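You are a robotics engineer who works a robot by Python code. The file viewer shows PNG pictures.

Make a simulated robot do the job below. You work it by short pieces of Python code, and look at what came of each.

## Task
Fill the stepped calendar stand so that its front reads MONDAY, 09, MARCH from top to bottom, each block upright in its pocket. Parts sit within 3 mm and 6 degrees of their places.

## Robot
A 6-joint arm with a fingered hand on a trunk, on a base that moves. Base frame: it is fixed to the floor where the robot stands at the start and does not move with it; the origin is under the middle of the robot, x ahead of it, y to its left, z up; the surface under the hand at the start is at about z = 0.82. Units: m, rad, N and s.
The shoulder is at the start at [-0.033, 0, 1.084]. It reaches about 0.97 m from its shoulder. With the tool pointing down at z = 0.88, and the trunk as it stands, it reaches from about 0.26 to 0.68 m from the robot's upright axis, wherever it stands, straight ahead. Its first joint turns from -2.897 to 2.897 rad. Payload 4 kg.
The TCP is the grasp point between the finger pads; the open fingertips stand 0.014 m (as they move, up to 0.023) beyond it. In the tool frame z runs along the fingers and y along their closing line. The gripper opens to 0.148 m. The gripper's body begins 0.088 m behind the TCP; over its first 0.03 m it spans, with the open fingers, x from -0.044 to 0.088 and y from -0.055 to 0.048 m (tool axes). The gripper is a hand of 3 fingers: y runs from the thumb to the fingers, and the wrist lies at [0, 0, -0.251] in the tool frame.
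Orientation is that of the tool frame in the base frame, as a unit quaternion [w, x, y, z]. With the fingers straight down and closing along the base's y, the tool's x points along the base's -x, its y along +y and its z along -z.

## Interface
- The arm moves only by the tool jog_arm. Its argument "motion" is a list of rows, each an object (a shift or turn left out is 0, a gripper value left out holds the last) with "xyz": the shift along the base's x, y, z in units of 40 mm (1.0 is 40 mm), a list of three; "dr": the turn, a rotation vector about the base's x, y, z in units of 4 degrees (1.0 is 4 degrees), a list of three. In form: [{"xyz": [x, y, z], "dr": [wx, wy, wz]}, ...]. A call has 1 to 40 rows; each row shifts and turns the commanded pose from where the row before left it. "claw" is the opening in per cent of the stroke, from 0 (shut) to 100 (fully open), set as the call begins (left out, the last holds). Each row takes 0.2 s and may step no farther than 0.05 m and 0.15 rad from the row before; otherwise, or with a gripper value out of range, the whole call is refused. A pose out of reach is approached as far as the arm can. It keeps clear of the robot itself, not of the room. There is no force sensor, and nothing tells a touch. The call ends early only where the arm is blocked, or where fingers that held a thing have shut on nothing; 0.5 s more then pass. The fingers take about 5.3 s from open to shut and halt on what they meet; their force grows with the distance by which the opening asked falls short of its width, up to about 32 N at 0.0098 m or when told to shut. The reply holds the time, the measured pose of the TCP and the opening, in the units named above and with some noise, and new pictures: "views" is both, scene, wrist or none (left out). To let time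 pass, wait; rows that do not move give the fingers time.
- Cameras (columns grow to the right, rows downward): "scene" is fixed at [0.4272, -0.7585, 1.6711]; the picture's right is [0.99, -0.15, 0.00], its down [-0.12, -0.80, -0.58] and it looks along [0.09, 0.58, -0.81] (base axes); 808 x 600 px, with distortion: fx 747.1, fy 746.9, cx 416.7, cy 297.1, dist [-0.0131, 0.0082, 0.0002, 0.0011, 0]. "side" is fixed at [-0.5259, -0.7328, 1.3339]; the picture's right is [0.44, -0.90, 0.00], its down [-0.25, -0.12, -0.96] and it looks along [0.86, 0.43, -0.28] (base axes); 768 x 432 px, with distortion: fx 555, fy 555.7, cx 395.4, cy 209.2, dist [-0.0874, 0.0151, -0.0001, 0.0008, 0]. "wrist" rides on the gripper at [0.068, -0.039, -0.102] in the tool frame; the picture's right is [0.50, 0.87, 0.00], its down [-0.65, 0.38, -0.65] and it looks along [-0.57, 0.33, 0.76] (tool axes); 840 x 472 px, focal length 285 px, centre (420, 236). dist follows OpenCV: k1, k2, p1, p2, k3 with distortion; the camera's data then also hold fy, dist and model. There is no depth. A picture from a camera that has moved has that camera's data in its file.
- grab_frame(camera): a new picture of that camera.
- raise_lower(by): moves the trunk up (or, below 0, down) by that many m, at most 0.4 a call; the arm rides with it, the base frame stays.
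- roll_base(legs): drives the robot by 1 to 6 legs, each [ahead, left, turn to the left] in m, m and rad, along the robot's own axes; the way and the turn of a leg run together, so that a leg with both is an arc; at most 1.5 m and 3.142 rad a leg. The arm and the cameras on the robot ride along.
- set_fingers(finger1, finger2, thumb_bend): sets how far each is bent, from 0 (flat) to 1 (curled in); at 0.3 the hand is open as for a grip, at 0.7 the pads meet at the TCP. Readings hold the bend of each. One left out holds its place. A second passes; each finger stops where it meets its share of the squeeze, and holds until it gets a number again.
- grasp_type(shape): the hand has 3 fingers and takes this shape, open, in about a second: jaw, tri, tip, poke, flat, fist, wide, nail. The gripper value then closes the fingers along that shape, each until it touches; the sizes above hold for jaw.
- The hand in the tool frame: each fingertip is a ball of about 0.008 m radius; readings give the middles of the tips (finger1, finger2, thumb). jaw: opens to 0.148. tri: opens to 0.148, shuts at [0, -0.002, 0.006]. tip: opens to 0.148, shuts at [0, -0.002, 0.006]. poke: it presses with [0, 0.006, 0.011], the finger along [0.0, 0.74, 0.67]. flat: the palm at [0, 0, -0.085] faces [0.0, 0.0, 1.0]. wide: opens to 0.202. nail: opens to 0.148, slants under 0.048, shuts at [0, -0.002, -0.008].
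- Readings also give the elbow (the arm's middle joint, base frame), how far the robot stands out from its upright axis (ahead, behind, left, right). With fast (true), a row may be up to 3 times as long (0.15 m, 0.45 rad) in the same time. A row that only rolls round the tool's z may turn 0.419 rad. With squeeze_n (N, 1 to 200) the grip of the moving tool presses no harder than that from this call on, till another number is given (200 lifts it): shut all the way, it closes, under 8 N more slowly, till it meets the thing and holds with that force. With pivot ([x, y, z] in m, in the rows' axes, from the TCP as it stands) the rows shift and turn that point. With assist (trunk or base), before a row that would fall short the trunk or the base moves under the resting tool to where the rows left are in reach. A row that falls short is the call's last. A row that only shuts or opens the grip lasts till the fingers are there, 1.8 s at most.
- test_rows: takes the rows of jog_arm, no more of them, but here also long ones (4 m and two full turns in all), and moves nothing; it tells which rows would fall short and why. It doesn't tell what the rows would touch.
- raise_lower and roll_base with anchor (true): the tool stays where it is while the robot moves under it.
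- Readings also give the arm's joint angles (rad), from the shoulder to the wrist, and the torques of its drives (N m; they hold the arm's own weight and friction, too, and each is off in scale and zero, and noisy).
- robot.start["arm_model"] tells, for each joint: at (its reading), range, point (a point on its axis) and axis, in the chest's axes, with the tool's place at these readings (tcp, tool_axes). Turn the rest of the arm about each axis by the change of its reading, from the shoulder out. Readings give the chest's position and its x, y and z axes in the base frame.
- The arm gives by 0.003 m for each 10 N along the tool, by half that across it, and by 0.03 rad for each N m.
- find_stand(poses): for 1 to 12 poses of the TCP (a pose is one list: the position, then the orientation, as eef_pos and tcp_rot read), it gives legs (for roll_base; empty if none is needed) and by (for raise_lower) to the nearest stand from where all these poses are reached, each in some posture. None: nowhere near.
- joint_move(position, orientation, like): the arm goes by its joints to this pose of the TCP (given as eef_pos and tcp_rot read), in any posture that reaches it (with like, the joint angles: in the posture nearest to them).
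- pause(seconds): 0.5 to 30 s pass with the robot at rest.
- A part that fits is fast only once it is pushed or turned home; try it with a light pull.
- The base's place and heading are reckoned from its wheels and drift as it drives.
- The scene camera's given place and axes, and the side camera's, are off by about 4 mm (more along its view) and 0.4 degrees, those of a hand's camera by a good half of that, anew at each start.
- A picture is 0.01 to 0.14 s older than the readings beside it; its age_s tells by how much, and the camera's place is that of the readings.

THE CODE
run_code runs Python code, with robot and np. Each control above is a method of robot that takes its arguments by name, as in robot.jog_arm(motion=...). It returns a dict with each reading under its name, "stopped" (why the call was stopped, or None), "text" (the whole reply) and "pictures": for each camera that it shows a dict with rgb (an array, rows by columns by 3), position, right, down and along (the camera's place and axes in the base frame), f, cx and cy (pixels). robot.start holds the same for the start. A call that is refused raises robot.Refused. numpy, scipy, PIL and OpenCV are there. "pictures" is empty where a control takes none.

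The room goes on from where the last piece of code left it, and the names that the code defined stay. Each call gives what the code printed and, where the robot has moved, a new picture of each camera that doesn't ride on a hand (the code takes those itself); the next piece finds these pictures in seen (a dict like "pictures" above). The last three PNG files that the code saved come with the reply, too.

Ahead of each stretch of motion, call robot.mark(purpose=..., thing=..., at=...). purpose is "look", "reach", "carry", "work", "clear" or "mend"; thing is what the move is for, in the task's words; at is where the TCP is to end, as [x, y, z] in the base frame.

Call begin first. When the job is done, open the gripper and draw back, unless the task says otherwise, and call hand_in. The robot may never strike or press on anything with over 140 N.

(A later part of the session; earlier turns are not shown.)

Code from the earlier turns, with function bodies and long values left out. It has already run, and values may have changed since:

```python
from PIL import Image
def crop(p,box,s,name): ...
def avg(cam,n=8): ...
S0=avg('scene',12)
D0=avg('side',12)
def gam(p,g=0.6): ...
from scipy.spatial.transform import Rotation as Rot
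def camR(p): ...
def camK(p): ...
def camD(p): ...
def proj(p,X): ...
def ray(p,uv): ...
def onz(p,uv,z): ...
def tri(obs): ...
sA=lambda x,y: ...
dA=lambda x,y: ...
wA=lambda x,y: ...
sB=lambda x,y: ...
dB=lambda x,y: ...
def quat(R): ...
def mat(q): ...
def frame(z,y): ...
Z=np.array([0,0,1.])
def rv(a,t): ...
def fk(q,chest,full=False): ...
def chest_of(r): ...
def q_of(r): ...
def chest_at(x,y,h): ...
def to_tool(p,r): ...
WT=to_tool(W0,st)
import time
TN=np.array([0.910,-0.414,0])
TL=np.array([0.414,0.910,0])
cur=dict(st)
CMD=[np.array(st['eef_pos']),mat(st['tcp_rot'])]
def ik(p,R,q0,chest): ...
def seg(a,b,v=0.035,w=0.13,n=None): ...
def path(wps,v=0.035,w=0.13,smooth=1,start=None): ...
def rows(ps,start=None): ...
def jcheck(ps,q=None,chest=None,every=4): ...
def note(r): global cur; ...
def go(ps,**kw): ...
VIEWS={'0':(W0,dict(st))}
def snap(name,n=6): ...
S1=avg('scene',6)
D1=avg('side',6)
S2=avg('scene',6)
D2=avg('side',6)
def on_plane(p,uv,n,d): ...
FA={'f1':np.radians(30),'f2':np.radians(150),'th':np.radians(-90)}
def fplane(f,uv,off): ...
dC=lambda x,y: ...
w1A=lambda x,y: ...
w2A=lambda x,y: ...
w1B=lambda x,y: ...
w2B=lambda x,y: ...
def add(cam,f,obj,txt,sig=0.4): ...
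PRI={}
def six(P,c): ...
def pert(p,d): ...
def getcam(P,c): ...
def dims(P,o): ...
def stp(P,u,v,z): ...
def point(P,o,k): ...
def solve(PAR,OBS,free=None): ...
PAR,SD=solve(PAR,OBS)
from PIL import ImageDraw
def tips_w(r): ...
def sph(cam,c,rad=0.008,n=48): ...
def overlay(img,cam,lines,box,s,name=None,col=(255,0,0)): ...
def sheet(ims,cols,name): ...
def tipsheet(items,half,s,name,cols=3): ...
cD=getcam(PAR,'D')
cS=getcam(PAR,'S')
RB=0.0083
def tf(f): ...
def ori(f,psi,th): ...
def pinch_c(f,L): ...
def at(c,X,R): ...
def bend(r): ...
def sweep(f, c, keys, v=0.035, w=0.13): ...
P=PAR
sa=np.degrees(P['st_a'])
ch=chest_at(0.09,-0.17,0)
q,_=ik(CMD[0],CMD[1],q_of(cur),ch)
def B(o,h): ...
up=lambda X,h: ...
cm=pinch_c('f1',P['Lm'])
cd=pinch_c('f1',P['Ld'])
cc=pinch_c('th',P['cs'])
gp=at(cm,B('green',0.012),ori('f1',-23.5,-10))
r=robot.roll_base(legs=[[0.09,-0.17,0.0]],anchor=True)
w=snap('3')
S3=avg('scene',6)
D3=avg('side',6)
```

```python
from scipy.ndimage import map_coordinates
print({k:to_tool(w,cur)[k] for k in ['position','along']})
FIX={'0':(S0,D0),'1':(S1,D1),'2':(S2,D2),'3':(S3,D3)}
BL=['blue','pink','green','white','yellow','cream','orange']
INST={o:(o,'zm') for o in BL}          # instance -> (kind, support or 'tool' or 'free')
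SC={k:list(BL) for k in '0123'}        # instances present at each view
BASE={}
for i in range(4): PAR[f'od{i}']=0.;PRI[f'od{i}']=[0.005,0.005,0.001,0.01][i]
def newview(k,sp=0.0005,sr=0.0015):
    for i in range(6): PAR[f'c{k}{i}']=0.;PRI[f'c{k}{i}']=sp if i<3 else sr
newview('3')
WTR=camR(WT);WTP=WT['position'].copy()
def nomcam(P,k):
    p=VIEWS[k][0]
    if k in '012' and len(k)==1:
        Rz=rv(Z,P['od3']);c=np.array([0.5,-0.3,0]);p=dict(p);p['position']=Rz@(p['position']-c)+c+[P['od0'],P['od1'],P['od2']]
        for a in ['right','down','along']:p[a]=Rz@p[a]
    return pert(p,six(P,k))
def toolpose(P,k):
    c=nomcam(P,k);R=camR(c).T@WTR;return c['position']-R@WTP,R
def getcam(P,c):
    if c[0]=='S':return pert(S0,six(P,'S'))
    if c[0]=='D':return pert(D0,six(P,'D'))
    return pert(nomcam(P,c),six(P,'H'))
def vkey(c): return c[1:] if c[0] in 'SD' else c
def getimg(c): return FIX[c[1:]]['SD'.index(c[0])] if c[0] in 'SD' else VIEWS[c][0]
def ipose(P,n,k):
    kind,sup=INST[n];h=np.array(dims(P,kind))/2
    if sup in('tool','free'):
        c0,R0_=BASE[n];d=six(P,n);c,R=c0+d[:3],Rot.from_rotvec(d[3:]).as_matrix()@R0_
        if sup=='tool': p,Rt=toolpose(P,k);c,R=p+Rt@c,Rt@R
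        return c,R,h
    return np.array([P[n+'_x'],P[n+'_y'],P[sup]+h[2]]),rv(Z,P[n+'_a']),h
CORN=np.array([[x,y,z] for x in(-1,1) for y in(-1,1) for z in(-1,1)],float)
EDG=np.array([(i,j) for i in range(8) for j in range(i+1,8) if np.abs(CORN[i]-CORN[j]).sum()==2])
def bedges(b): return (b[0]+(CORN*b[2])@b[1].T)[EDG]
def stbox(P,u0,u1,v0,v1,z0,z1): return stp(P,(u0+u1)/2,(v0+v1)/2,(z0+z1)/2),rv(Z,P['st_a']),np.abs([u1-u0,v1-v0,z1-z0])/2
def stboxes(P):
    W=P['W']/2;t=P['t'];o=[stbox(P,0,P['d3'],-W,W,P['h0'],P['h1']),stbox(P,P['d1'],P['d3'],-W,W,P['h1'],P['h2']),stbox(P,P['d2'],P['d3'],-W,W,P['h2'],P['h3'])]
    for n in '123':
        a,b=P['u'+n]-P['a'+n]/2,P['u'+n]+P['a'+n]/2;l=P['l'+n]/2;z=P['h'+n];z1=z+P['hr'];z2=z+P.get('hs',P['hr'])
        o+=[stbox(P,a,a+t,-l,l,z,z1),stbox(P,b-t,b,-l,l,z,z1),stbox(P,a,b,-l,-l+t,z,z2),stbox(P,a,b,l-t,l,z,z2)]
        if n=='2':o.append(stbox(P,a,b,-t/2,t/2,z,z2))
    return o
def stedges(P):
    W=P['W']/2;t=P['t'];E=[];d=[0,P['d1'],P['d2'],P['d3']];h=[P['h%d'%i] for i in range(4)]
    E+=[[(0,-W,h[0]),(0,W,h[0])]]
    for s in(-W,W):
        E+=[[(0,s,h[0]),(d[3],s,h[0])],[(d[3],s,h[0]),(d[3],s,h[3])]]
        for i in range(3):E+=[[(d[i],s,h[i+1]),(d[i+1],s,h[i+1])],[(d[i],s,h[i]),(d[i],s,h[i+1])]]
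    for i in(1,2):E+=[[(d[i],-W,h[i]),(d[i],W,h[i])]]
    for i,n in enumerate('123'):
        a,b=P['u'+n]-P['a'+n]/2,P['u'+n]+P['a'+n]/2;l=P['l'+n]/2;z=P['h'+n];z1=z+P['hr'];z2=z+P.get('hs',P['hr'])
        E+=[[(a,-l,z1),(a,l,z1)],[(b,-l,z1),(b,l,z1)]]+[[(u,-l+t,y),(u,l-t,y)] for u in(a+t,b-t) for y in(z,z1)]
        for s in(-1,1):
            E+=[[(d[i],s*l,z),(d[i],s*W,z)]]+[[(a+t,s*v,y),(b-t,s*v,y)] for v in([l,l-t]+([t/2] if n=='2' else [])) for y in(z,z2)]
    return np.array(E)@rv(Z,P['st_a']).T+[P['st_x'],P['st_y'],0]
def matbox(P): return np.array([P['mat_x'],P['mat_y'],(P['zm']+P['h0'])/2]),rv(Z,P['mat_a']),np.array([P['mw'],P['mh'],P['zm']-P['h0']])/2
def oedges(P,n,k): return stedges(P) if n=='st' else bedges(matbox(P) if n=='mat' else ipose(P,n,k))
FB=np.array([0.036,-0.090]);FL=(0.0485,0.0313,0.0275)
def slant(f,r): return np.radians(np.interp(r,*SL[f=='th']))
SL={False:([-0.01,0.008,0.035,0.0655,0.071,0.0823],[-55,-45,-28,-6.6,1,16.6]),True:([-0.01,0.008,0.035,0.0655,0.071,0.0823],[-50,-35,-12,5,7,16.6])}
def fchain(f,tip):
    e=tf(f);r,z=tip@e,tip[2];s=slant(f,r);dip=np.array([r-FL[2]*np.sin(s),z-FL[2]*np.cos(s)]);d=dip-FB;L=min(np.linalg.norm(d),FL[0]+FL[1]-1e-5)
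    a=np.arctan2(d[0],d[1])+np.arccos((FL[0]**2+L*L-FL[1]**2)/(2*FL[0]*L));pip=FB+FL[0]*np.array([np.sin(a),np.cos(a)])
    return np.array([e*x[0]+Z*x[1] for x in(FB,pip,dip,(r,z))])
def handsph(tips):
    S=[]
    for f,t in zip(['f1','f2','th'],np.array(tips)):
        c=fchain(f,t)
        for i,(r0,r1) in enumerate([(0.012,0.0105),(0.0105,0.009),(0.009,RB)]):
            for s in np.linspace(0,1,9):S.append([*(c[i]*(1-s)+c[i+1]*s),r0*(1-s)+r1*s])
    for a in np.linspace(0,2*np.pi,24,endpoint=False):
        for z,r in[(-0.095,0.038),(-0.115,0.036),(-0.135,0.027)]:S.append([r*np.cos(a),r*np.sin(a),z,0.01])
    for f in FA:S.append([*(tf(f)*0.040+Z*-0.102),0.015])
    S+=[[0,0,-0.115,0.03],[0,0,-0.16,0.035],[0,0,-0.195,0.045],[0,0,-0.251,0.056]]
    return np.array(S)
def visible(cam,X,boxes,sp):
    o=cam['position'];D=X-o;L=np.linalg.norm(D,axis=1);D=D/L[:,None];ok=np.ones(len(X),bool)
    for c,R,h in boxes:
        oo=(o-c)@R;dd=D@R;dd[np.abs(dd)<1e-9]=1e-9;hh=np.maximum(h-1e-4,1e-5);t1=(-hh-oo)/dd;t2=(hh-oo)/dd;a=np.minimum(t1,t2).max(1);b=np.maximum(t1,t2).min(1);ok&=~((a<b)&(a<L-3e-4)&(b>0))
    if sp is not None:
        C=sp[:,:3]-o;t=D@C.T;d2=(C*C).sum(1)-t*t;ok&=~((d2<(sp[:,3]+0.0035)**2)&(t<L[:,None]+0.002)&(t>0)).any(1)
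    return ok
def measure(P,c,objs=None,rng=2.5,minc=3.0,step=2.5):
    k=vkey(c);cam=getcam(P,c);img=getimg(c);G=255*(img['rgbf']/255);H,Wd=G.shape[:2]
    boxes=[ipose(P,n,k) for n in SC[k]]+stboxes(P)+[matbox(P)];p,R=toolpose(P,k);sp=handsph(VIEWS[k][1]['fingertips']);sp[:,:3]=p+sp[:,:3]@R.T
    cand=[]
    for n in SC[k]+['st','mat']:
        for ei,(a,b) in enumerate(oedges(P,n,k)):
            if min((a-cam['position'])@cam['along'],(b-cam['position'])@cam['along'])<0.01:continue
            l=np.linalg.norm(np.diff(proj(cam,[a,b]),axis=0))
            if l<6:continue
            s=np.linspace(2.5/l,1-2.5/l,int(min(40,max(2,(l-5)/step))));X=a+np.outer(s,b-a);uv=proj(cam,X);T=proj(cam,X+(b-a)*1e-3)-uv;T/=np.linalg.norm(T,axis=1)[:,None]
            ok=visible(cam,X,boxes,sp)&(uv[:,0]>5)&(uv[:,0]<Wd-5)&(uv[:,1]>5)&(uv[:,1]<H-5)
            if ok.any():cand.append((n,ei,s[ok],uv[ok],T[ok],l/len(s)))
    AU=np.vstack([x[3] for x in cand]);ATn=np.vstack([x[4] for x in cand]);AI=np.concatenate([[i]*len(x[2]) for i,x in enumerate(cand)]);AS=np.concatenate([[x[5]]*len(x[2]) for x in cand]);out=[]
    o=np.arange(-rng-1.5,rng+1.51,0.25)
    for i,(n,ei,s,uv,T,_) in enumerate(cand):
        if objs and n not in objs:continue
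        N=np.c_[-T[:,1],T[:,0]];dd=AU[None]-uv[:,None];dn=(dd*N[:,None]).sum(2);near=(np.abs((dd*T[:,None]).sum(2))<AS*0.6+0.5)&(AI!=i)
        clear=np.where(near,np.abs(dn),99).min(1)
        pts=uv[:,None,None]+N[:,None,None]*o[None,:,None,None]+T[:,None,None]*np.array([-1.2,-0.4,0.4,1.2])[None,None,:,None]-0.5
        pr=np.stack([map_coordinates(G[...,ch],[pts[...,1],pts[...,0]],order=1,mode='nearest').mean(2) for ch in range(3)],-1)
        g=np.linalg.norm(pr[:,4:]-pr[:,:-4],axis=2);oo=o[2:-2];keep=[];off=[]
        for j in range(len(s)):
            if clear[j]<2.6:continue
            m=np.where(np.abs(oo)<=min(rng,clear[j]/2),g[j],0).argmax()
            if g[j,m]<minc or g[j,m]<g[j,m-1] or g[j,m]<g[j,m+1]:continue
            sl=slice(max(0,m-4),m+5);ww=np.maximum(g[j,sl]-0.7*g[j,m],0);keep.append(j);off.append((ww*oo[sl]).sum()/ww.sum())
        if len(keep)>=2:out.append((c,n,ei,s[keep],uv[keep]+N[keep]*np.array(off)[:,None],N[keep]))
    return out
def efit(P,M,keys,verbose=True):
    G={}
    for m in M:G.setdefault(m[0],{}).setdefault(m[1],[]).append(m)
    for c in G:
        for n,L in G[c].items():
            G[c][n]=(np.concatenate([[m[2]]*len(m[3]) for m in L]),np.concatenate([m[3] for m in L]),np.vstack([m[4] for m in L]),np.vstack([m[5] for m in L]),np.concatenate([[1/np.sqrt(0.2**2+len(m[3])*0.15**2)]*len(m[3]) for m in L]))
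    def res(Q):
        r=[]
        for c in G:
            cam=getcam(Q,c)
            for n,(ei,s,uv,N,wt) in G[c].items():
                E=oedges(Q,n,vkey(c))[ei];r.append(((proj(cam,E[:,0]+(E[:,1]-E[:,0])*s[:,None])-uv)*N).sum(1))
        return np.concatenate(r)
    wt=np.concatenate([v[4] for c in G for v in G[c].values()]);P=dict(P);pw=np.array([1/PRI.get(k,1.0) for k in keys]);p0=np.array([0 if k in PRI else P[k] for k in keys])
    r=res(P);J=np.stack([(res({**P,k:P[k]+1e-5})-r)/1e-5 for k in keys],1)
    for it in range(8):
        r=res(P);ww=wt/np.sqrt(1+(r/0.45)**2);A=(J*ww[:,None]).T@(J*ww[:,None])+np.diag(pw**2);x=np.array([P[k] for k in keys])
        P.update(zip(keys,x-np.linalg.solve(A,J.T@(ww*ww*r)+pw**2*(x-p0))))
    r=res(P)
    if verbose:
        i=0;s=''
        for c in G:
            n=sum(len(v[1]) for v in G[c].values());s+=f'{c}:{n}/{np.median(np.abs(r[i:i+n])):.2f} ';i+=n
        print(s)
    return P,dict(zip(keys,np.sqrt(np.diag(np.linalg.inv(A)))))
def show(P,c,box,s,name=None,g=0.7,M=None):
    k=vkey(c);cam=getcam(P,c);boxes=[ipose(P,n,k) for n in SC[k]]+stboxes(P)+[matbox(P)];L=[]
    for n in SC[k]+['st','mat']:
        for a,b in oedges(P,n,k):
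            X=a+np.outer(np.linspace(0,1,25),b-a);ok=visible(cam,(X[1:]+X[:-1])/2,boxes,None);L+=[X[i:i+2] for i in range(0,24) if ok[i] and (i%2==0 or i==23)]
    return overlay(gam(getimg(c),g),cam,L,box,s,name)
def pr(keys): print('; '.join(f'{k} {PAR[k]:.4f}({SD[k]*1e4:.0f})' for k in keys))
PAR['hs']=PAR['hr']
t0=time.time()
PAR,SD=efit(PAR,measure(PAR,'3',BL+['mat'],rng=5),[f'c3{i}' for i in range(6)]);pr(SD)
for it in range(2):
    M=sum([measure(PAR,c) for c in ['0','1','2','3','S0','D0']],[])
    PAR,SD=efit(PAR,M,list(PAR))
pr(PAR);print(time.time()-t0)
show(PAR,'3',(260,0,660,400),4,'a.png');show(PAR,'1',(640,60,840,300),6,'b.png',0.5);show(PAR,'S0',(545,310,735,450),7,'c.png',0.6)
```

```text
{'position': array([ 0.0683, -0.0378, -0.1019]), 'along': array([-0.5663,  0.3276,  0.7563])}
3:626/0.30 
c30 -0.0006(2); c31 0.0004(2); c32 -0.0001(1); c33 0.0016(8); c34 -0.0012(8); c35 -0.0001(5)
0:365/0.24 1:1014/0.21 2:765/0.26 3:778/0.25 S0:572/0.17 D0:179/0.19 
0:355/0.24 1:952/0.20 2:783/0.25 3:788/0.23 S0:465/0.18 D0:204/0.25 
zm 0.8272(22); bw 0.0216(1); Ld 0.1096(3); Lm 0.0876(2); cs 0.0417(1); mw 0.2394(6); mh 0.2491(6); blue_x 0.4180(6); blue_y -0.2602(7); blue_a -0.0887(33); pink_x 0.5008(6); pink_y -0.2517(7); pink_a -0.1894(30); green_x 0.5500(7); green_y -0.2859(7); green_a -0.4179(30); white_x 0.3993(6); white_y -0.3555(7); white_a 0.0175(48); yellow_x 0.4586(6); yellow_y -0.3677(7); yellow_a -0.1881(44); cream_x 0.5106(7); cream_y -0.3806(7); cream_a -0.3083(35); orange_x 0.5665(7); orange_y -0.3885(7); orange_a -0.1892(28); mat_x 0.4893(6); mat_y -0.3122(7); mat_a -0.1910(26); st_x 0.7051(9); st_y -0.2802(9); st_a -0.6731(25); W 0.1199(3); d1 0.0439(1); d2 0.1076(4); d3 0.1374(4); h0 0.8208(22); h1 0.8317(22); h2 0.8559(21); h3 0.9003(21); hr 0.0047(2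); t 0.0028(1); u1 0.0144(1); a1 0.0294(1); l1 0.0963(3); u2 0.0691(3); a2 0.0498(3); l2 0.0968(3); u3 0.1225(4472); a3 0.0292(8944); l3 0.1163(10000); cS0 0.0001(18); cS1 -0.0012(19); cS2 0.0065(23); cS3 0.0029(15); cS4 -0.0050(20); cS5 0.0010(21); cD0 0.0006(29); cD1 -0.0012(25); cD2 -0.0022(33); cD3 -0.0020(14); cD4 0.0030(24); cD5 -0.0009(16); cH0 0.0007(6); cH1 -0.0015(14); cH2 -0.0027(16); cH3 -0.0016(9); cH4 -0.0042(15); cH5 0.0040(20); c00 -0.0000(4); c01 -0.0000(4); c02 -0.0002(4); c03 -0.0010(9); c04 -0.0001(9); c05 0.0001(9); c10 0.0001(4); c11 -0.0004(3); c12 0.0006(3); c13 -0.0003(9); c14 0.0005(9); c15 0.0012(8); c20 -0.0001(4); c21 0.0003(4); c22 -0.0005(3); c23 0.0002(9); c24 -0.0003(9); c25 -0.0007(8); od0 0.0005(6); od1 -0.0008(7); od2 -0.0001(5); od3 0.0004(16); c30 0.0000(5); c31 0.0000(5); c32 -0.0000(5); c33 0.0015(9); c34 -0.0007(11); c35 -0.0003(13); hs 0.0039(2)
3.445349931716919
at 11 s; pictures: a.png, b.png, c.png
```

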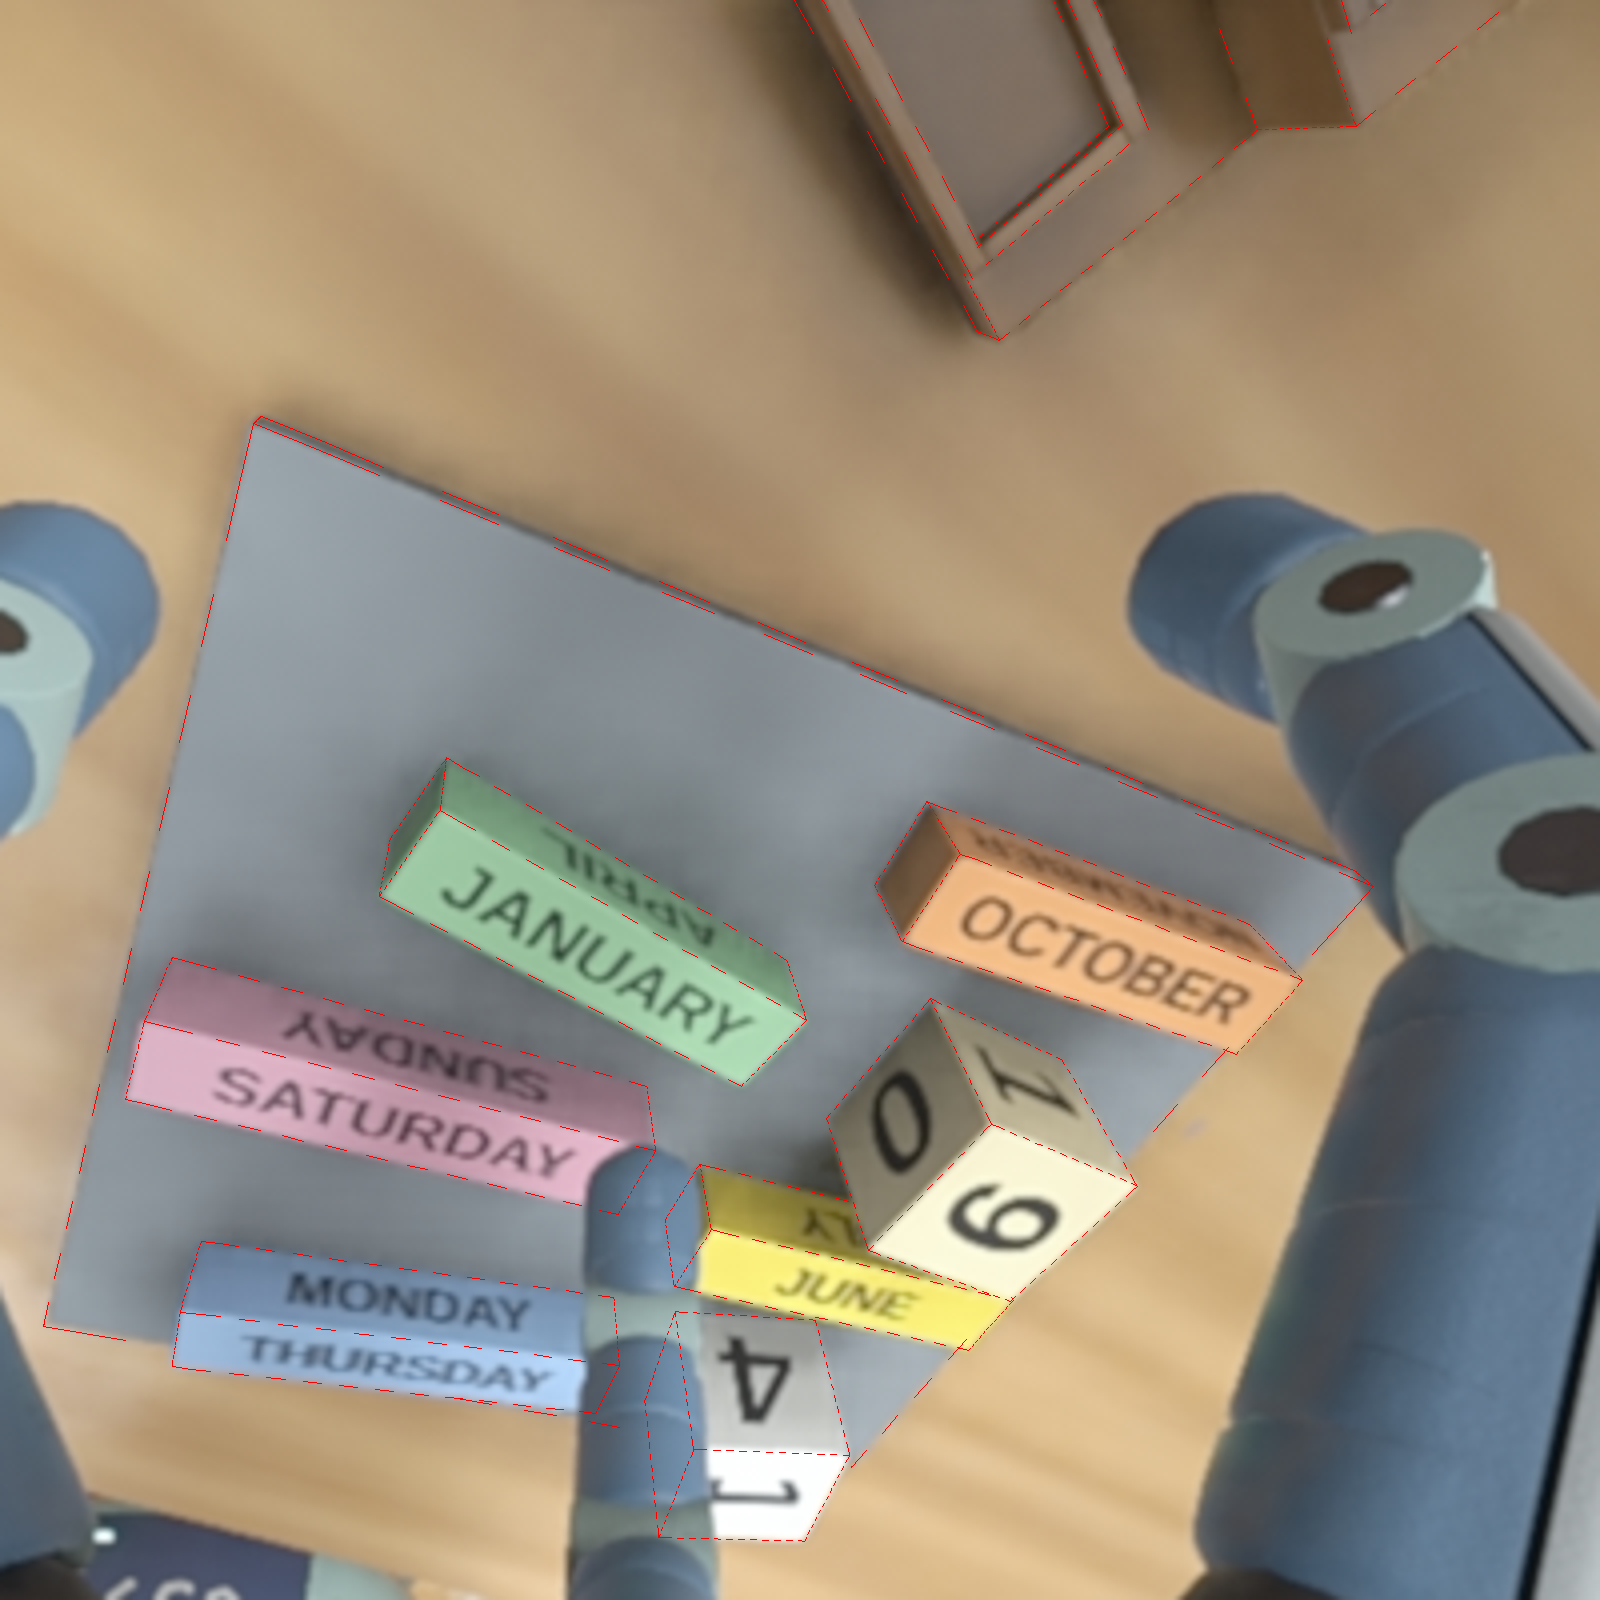

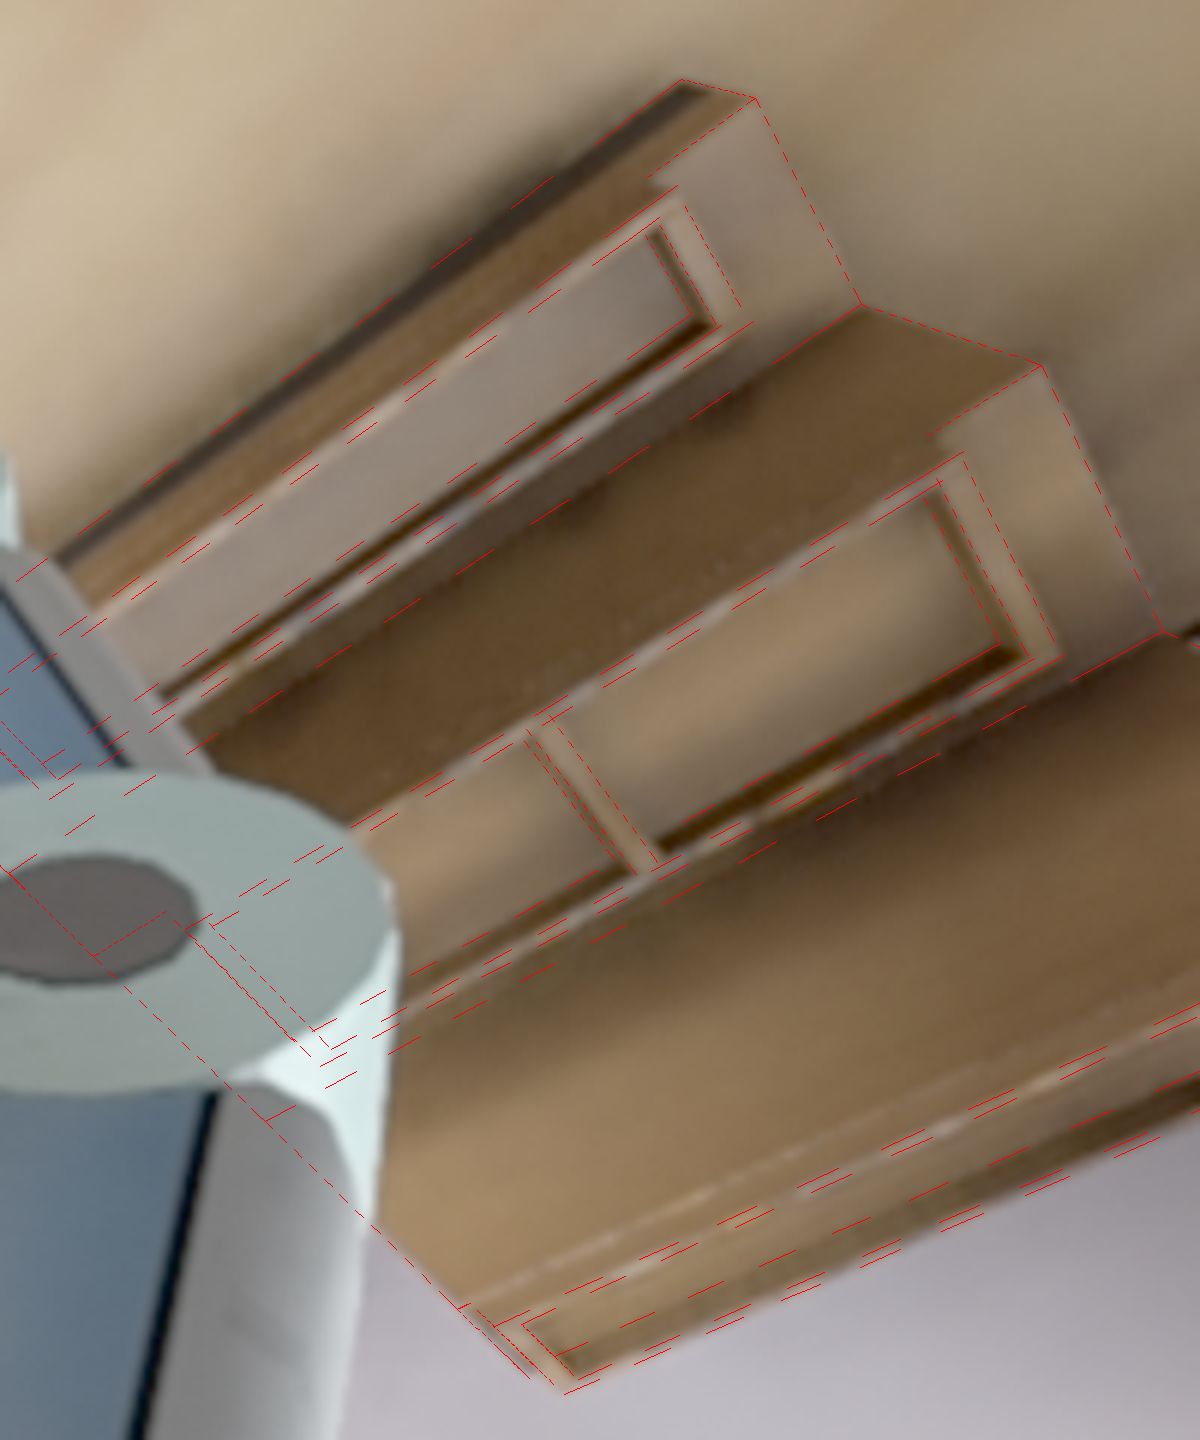

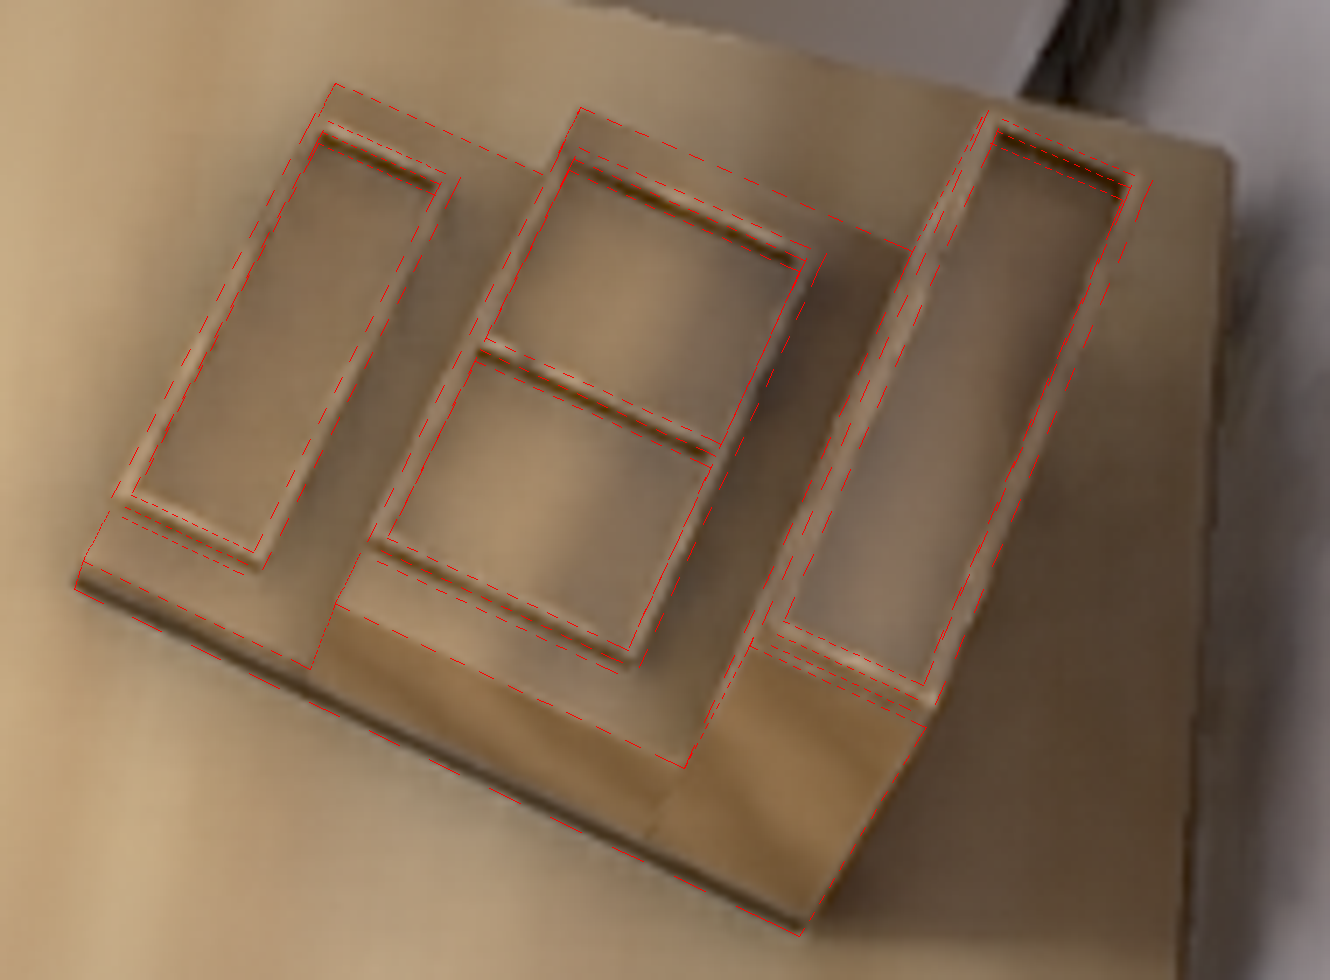

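```python
ps=[robot.grab_frame(camera='wrist')['pictures']['wrist'] for i in range(5)]
print(np.array([p['position'] for p in ps]),np.array([p['along'] for p in ps]))
note(robot.set_fingers(finger1=0.9))
def look(k,inst=None,n=5):
    w=snap(k,n);FIX[k]=(avg('scene',n),avg('side',3));newview(k);SC[k]=list(inst or NOW);return w
NOW=list(BL)
w=look('4')
crop(w,(0,0,840,472),1.5,'a.png');crop(gam(FIX['4'][0],0.9),(430,200,610,370),6,'b.png')
```

```text
[[ 0.6722 -0.2487  1.0293]
 [ 0.6722 -0.2487  1.0293]
 [ 0.6722 -0.2487  1.0293]
 [ 0.6722 -0.2487  1.0293]
 [ 0.6722 -0.2487  1.0293]] [[-0.5383 -0.1988 -0.819 ]
 [-0.5383 -0.1988 -0.819 ]
 [-0.5383 -0.1988 -0.819 ]
 [-0.5383 -0.1988 -0.819 ]
 [-0.5383 -0.1988 -0.819 ]]
t 12.4 stop None pos [0.6091, -0.2721, 0.92] dp [-0.0009  0.0029  0.    ] dr [-0.21  0.16  0.27] w 0.053 bend [0.77, 0.39, 0.41] 
  tips [[0.0016, -0.0001, -0.0094], [-0.0567, 0.0323, 0.0056], [0.0002, -0.0662, 0.0057]] q [0.175, 0.45, 0.0, 1.681, -0.016, 0.716, 1.703] chest [0.0256, -0.1701, 1.0893]
at 12 s; pictures: scene, side, a.png, b.png
```

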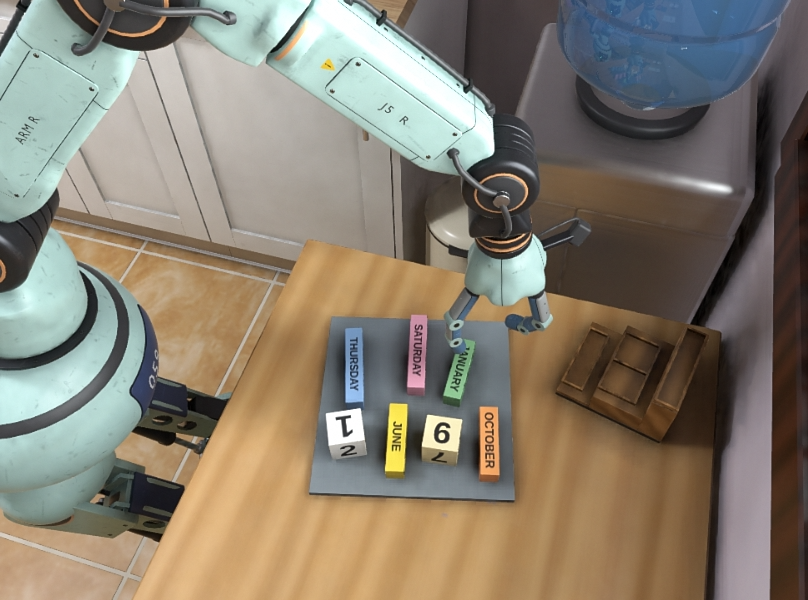

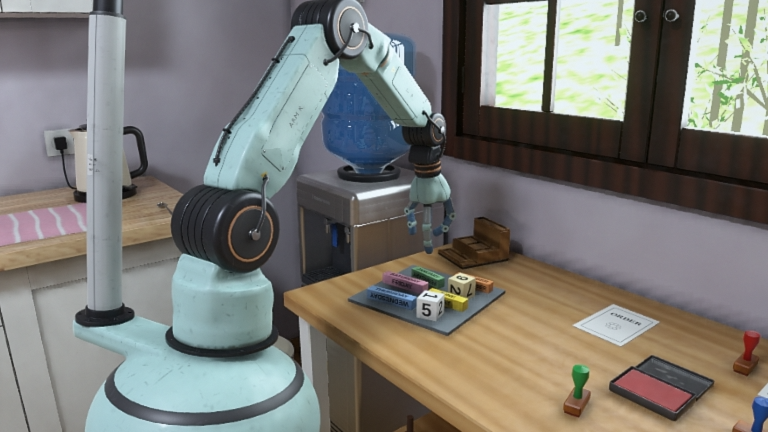

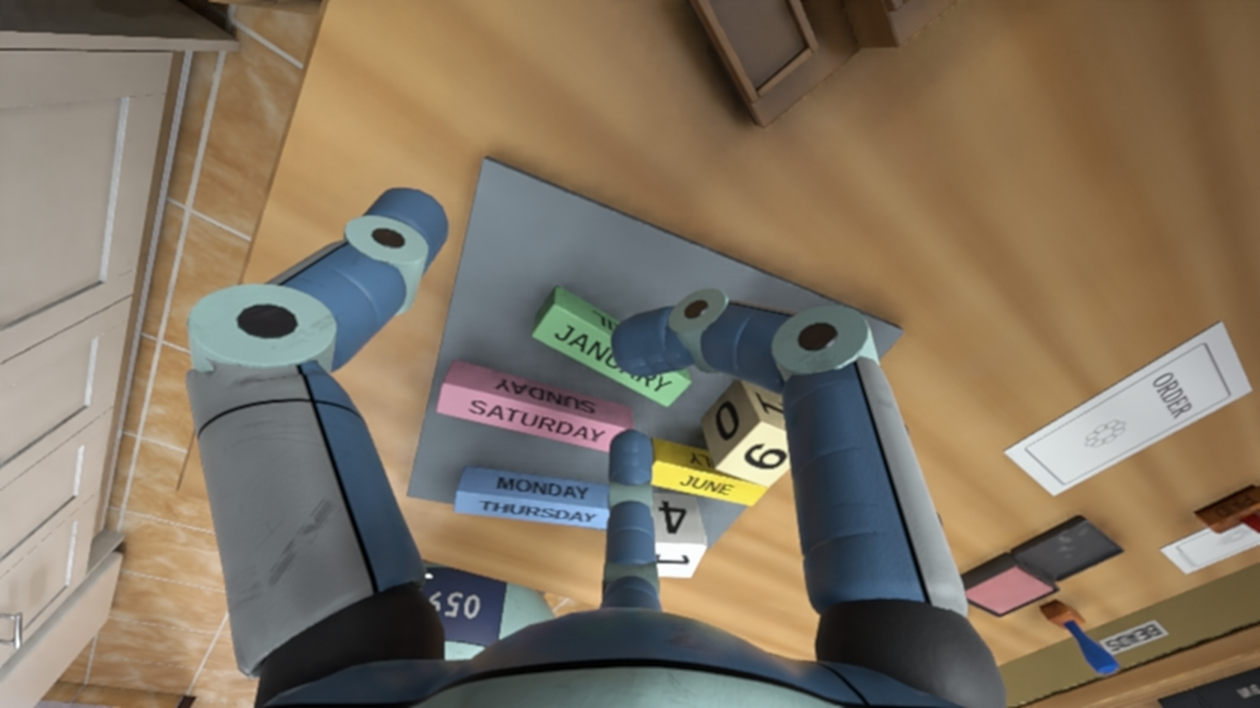

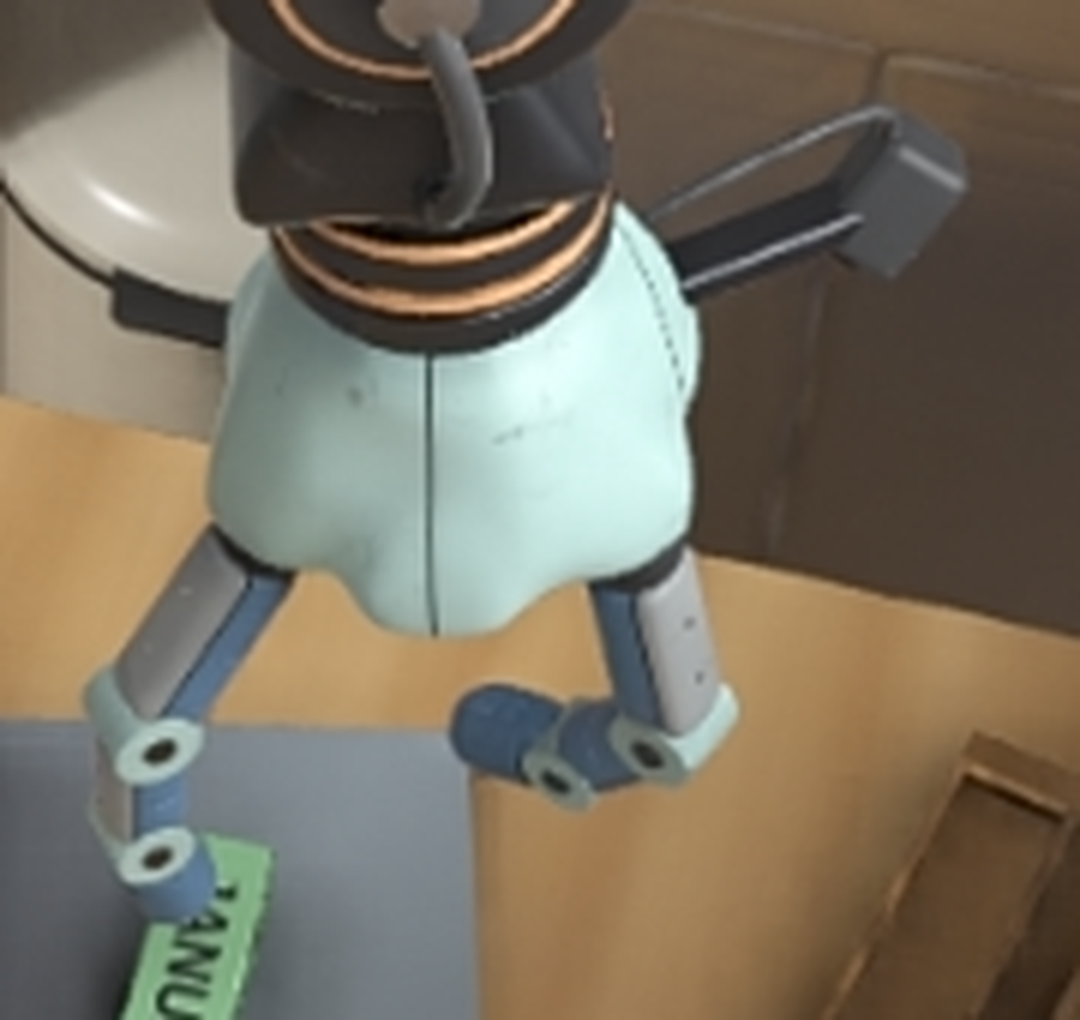

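```python
print(fplane('f1',(464,205),0.009),fplane('f1',(545.5,225),0.009))
def slant(f,r,z=0.006): return np.radians(np.interp(r,*SL[f=='th'])-max(0,0.004-z)*1800)
def fchain(f,tip):
    e=tf(f);r,z=tip@e,tip[2];s=slant(f,r,z);dip=np.array([r-FL[2]*np.sin(s),z-FL[2]*np.cos(s)]);d=dip-FB;L=min(np.linalg.norm(d),FL[0]+FL[1]-1e-5)
    a=np.arctan2(d[0],d[1])+np.arccos((FL[0]**2+L*L-FL[1]**2)/(2*FL[0]*L));pip=FB+FL[0]*np.array([np.sin(a),np.cos(a)])
    return np.array([e*x[0]+Z*x[1] for x in(FB,pip,dip,(r,z))])
print(fchain('f1',np.array(cur['fingertips'][0]))@np.c_[tf('f1'),Z])
SN=[f+l for f in['f1','f2','th'] for l in['P']*9+['M']*9+['D']*9]+['body']*79+['cam']
def clear(ps,tips=None,skip=(),k=None,lim=0.02,held=None):
    P=PAR;k=k or list(VIEWS)[-1];S=np.vstack([handsph(cur['fingertips'] if tips is None else tips),[0.076,-0.044,-0.113,0.02]]);names=list(SN)
    if held is not None: S=np.vstack([S,np.c_[held,np.zeros(len(held))]]);names+=['held']*len(held)
    bx=[(n,ipose(P,n,k)) for n in NOW if n not in skip and INST[n][1]!='tool']+[('st%d'%i,b) for i,b in enumerate(stboxes(P))]+[('mat',matbox(P)),('table',(TN*0.65+TL*-0.6+Z*(P['h0']-0.02),np.c_[TN,TL,Z],np.array([0.305,0.745,0.02]))),('disp',(TN*0.78+TL*0.40+Z*0.49,np.c_[TN,TL,Z],np.array([0.17,0.17,0.49]))),('wall',(TN*1.05+Z,np.c_[TN,TL,Z],np.array([0.1,2,1])))]
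    best={}
    for i,(p,R) in enumerate([x[:2] for x in ps]):
        C=p+S[:,:3]@R.T
        for n,(c,Rb,h) in bx:
            q=np.abs((C-c)@Rb)-h;d=np.linalg.norm(np.maximum(q,0),axis=1)+np.minimum(q.max(1),0)-S[:,3];j=d.argmin()
            if d[j]<best.get(n,(lim,))[0]:best[n]=(d[j],names[j],i)
    print('clear mm:',{n:(round(v[0]*1000,1),v[1],v[2]) for n,v in best.items()})
P=PAR
CMD[0],CMD[1]=np.array(cur['eef_pos']),mat(cur['tcp_rot'])
ga=np.degrees(P['green_a']);cm=pinch_c('f1',P['Lm'])
gp=at(cm,B('green',0.012),ori('f1',ga,-12));hv=(up(gp[0],0.03),gp[1])
ps=path([(up(gp[0],0.055),gp[1],0.02),(*hv,0.015)],w=0.1);jcheck(ps);clear(ps);clear([gp])
```

```text
[ 0.0233 -0.0174] [ 0.0442 -0.0418]
[[ 0.036  -0.09  ]
 [ 0.0463 -0.0426]
 [ 0.0276 -0.0175]
 [ 0.0013 -0.0094]]
n 10 err 0.0000 margins [2.6  1.39 0.89 2.78 0.91 1.33] maxstep [0.02 0.03 0.04 0.03 0.07 0.1 ] end [0.26 0.67 1.45 0.08 1.07 1.15]
clear mm: {'green': (np.float64(16.6), 'f2D', 9), 'cream': (np.float64(17.0), 'f2D', 9)}
clear mm: {'green': (np.float64(4.2), 'thD', 0), 'cream': (np.float64(13.1), 'f2M', 0), 'mat': (np.float64(4.6), 'f2D', 0), 'table': (np.float64(11.0), 'f2D', 0)}
at 12 s; pictures: none, as the robot has not moved
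```

```python
go(ps,squeeze_n=10)
w=look('5')
USE=['0','1','2','3','S0','D0']
FROZEN={'u3','a3','l3'}
def refit(k,extra=(),rng=5,allk=True):
    global PAR,SD
    PAR,SD=efit(PAR,measure(PAR,k,[n for n in SC[k] if INST[n][1]!='tool']+['mat','st'],rng=rng),[f'c{k}{i}' for i in range(6)],False)
    for c in [k,*extra]:
        if c not in USE:USE.append(c)
    for it in range(2):
        M=sum([measure(PAR,c) for c in USE],[]);PAR,SD=efit(PAR,M,[x for x in PAR if x not in FROZEN],it==1)
refit('5')
pr(['zm','h0','green_x','green_y','green_a','Lm']+[f'cH{i}' for i in range(6)]+[f'c5{i}' for i in range(6)])
print(toolpose(PAR,'5')[0],cur['eef_pos'],CMD[0],to_tool(w,cur)['position'])
show(PAR,'5',(120,0,720,472),2.5,'a.png')
```

```text
t 14.7 stop None pos [0.5778, -0.3001, 0.8685] dp [-0.0002 -0.0017 -0.0003] dr [0.08 0.09 0.16] w 0.0521 bend [0.9, 0.39, 0.36] 
  tips [[-0.0147, -0.0094, -0.0272], [-0.0567, 0.0323, 0.0056], [0.0002, -0.0662, 0.0057]] q [0.265, 0.675, 0.0, 1.438, 0.084, 1.082, 1.148] chest [0.0257, -0.1702, 1.0893]
0:351/0.28 1:953/0.22 2:800/0.26 3:800/0.24 S0:461/0.18 D0:261/0.30 5:616/0.28 
zm 0.8264(16); h0 0.8198(16); green_x 0.5503(5); green_y -0.2860(5); green_a -0.4190(26); Lm 0.0876(2); cH0 0.0009(5); cH1 -0.0022(10); cH2 -0.0025(13); cH3 -0.0021(8); cH4 -0.0048(14); cH5 0.0043(17); c50 -0.0001(4); c51 0.0000(4); c52 -0.0000(4); c53 -0.0005(9); c54 -0.0004(10); c55 -0.0006(10)
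[ 0.5793 -0.3005  0.8683] [0.5778, -0.3001, 0.8685] [ 0.578  -0.2984  0.8688] [ 0.0689 -0.0384 -0.1019]
at 15 s; pictures: scene, side, a.png
```

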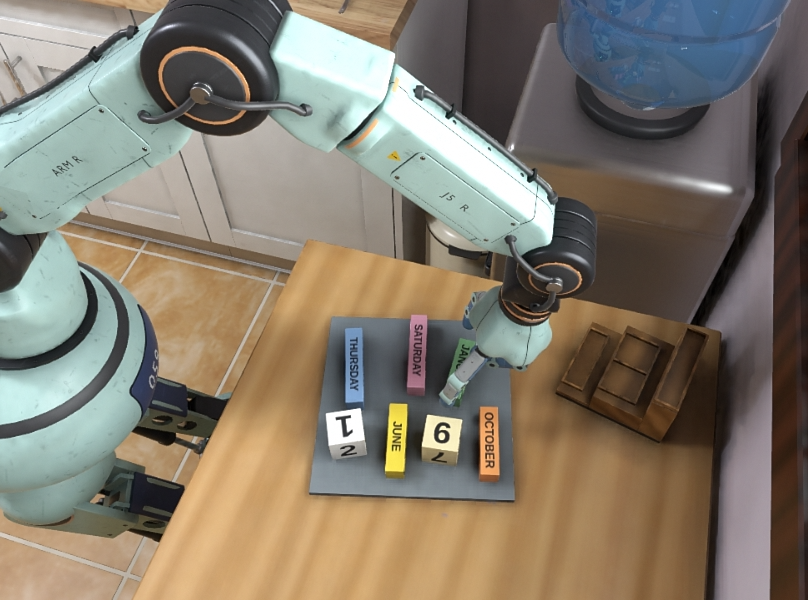

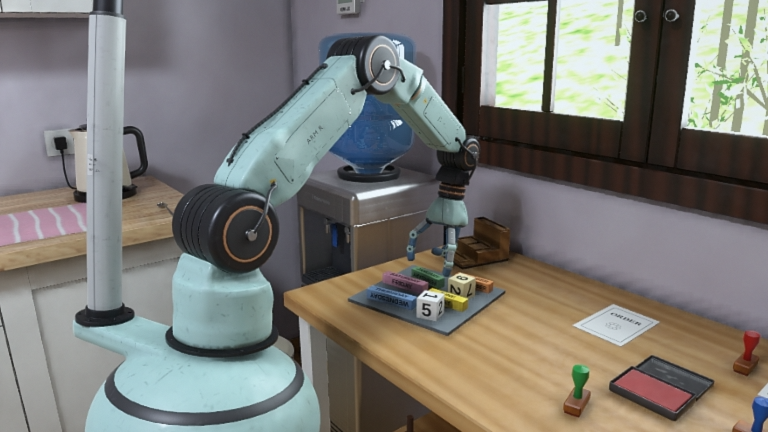

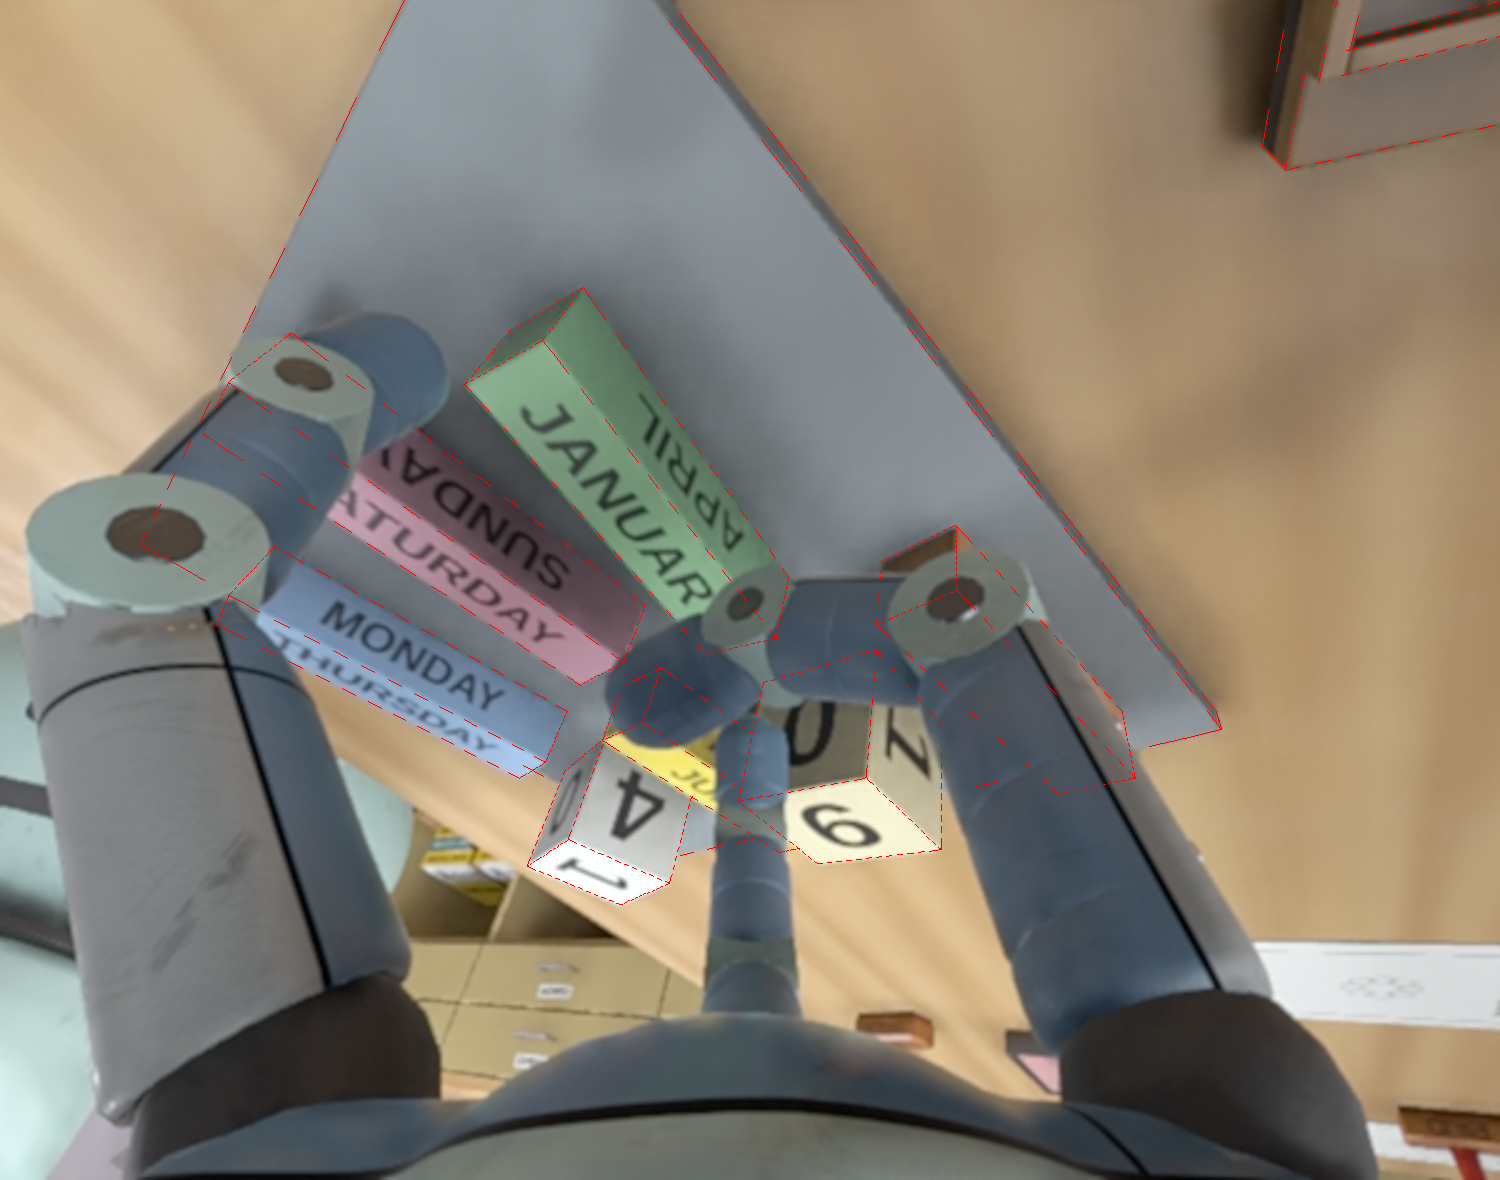

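```python
for k,(w_,r_) in VIEWS.items():
    R=camR(w_).T@WTR;pc=w_['position']-R@WTP;pf,Rf=fk(q_of(r_),chest_of(r_));e=np.array(r_['eef_pos'])
    print(k,'cam-eef',(pc-e)*1000,'fk-eef',(pf-e)*1000,'tool',to_tool(w_,r_)['position']*1000,'rot',Rot.from_matrix(R@mat(r_['tcp_rot']).T).as_rotvec()*1000,r_['robot x, y, heading'])
print(fplane('f1',(418,241),0.009),fplane('f1',(502,239.5),0.009));print(fchain('f1',np.array(cur['fingertips'][0]))@np.c_[tf('f1'),Z])
def tips_v(k):
    p,R=toolpose(PAR,k);return p+np.array(VIEWS[k][1]['fingertips'])@R.T
def tipsheet(cs,half,s,name,cols=3,which=(0,1,2)):
    ims=[]
    for c in cs:
        cam=getcam(PAR,c)
        for t in tips_v(vkey(c))[list(which)]:
            u=proj(cam,t)[0].round().astype(int);ims.append(overlay(gam(getimg(c),0.8),cam,[sph(cam,t,RB)],(u[0]-half,u[1]-half,u[0]+half,u[1]+half),s))
    sheet(ims,cols,name)
tipsheet(['D1','D4','D5','S4','S5'],12,10,'a.png',6);tipsheet(['4','5'],42,4,'b.png')
```

```text
0 cam-eef [ 0. -0.  0.] fk-eef [-0.4896  0.3327  0.2361] tool [  67.4  -39.  -101.9] rot [0. 0. 0.] [-0.0003, -0.0002, -0.001]
1 cam-eef [-0.1462 -0.1902 -0.5975] fk-eef [-0.0244 -0.8512 -1.3246] tool [  67.3304  -38.6832 -101.32  ] rot [ 0.2981  2.0586 -2.1752] [-0.0003, -0.0002, -0.001]
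2 cam-eef [ 0.0045 -0.7933  0.512 ] fk-eef [-1.1315 -0.1329 -0.0148] tool [  67.5279  -38.2156 -102.4788] rot [-2.2682 -2.3865 -3.3159] [-0.0003, -0.0002, -0.001]
3 cam-eef [ 0.5287 -1.4647  0.1586] fk-eef [ 0.571  -2.3732  1.3856] tool [  68.2967  -37.8076 -101.9074] rot [-1.0836 -0.3844 -0.7779] [0.0862, -0.1727, -0.003]
4 cam-eef [ 0.5257 -1.5353  0.0538] fk-eef [ 0.5384 -2.1988  1.3181] tool [  68.3115  -37.7141 -101.8023] rot [-0.7995 -0.3506 -0.7506] [0.0863, -0.1728, -0.003]
5 cam-eef [ 1.6054 -0.5296 -0.3146] fk-eef [ 0.9812 -0.6035  0.9544] tool [  68.9323  -38.3682 -101.9341] rot [-1.468  -0.7197 -0.6711] [0.0863, -0.1728, -0.003]
[ 0.0043 -0.0261] [ 0.0322 -0.041 ]
[[ 0.036  -0.09  ]
 [ 0.0269 -0.0424]
 [ 0.0082 -0.0173]
 [-0.0174 -0.0272]]
at 15 s; pictures: a.png, b.png
```

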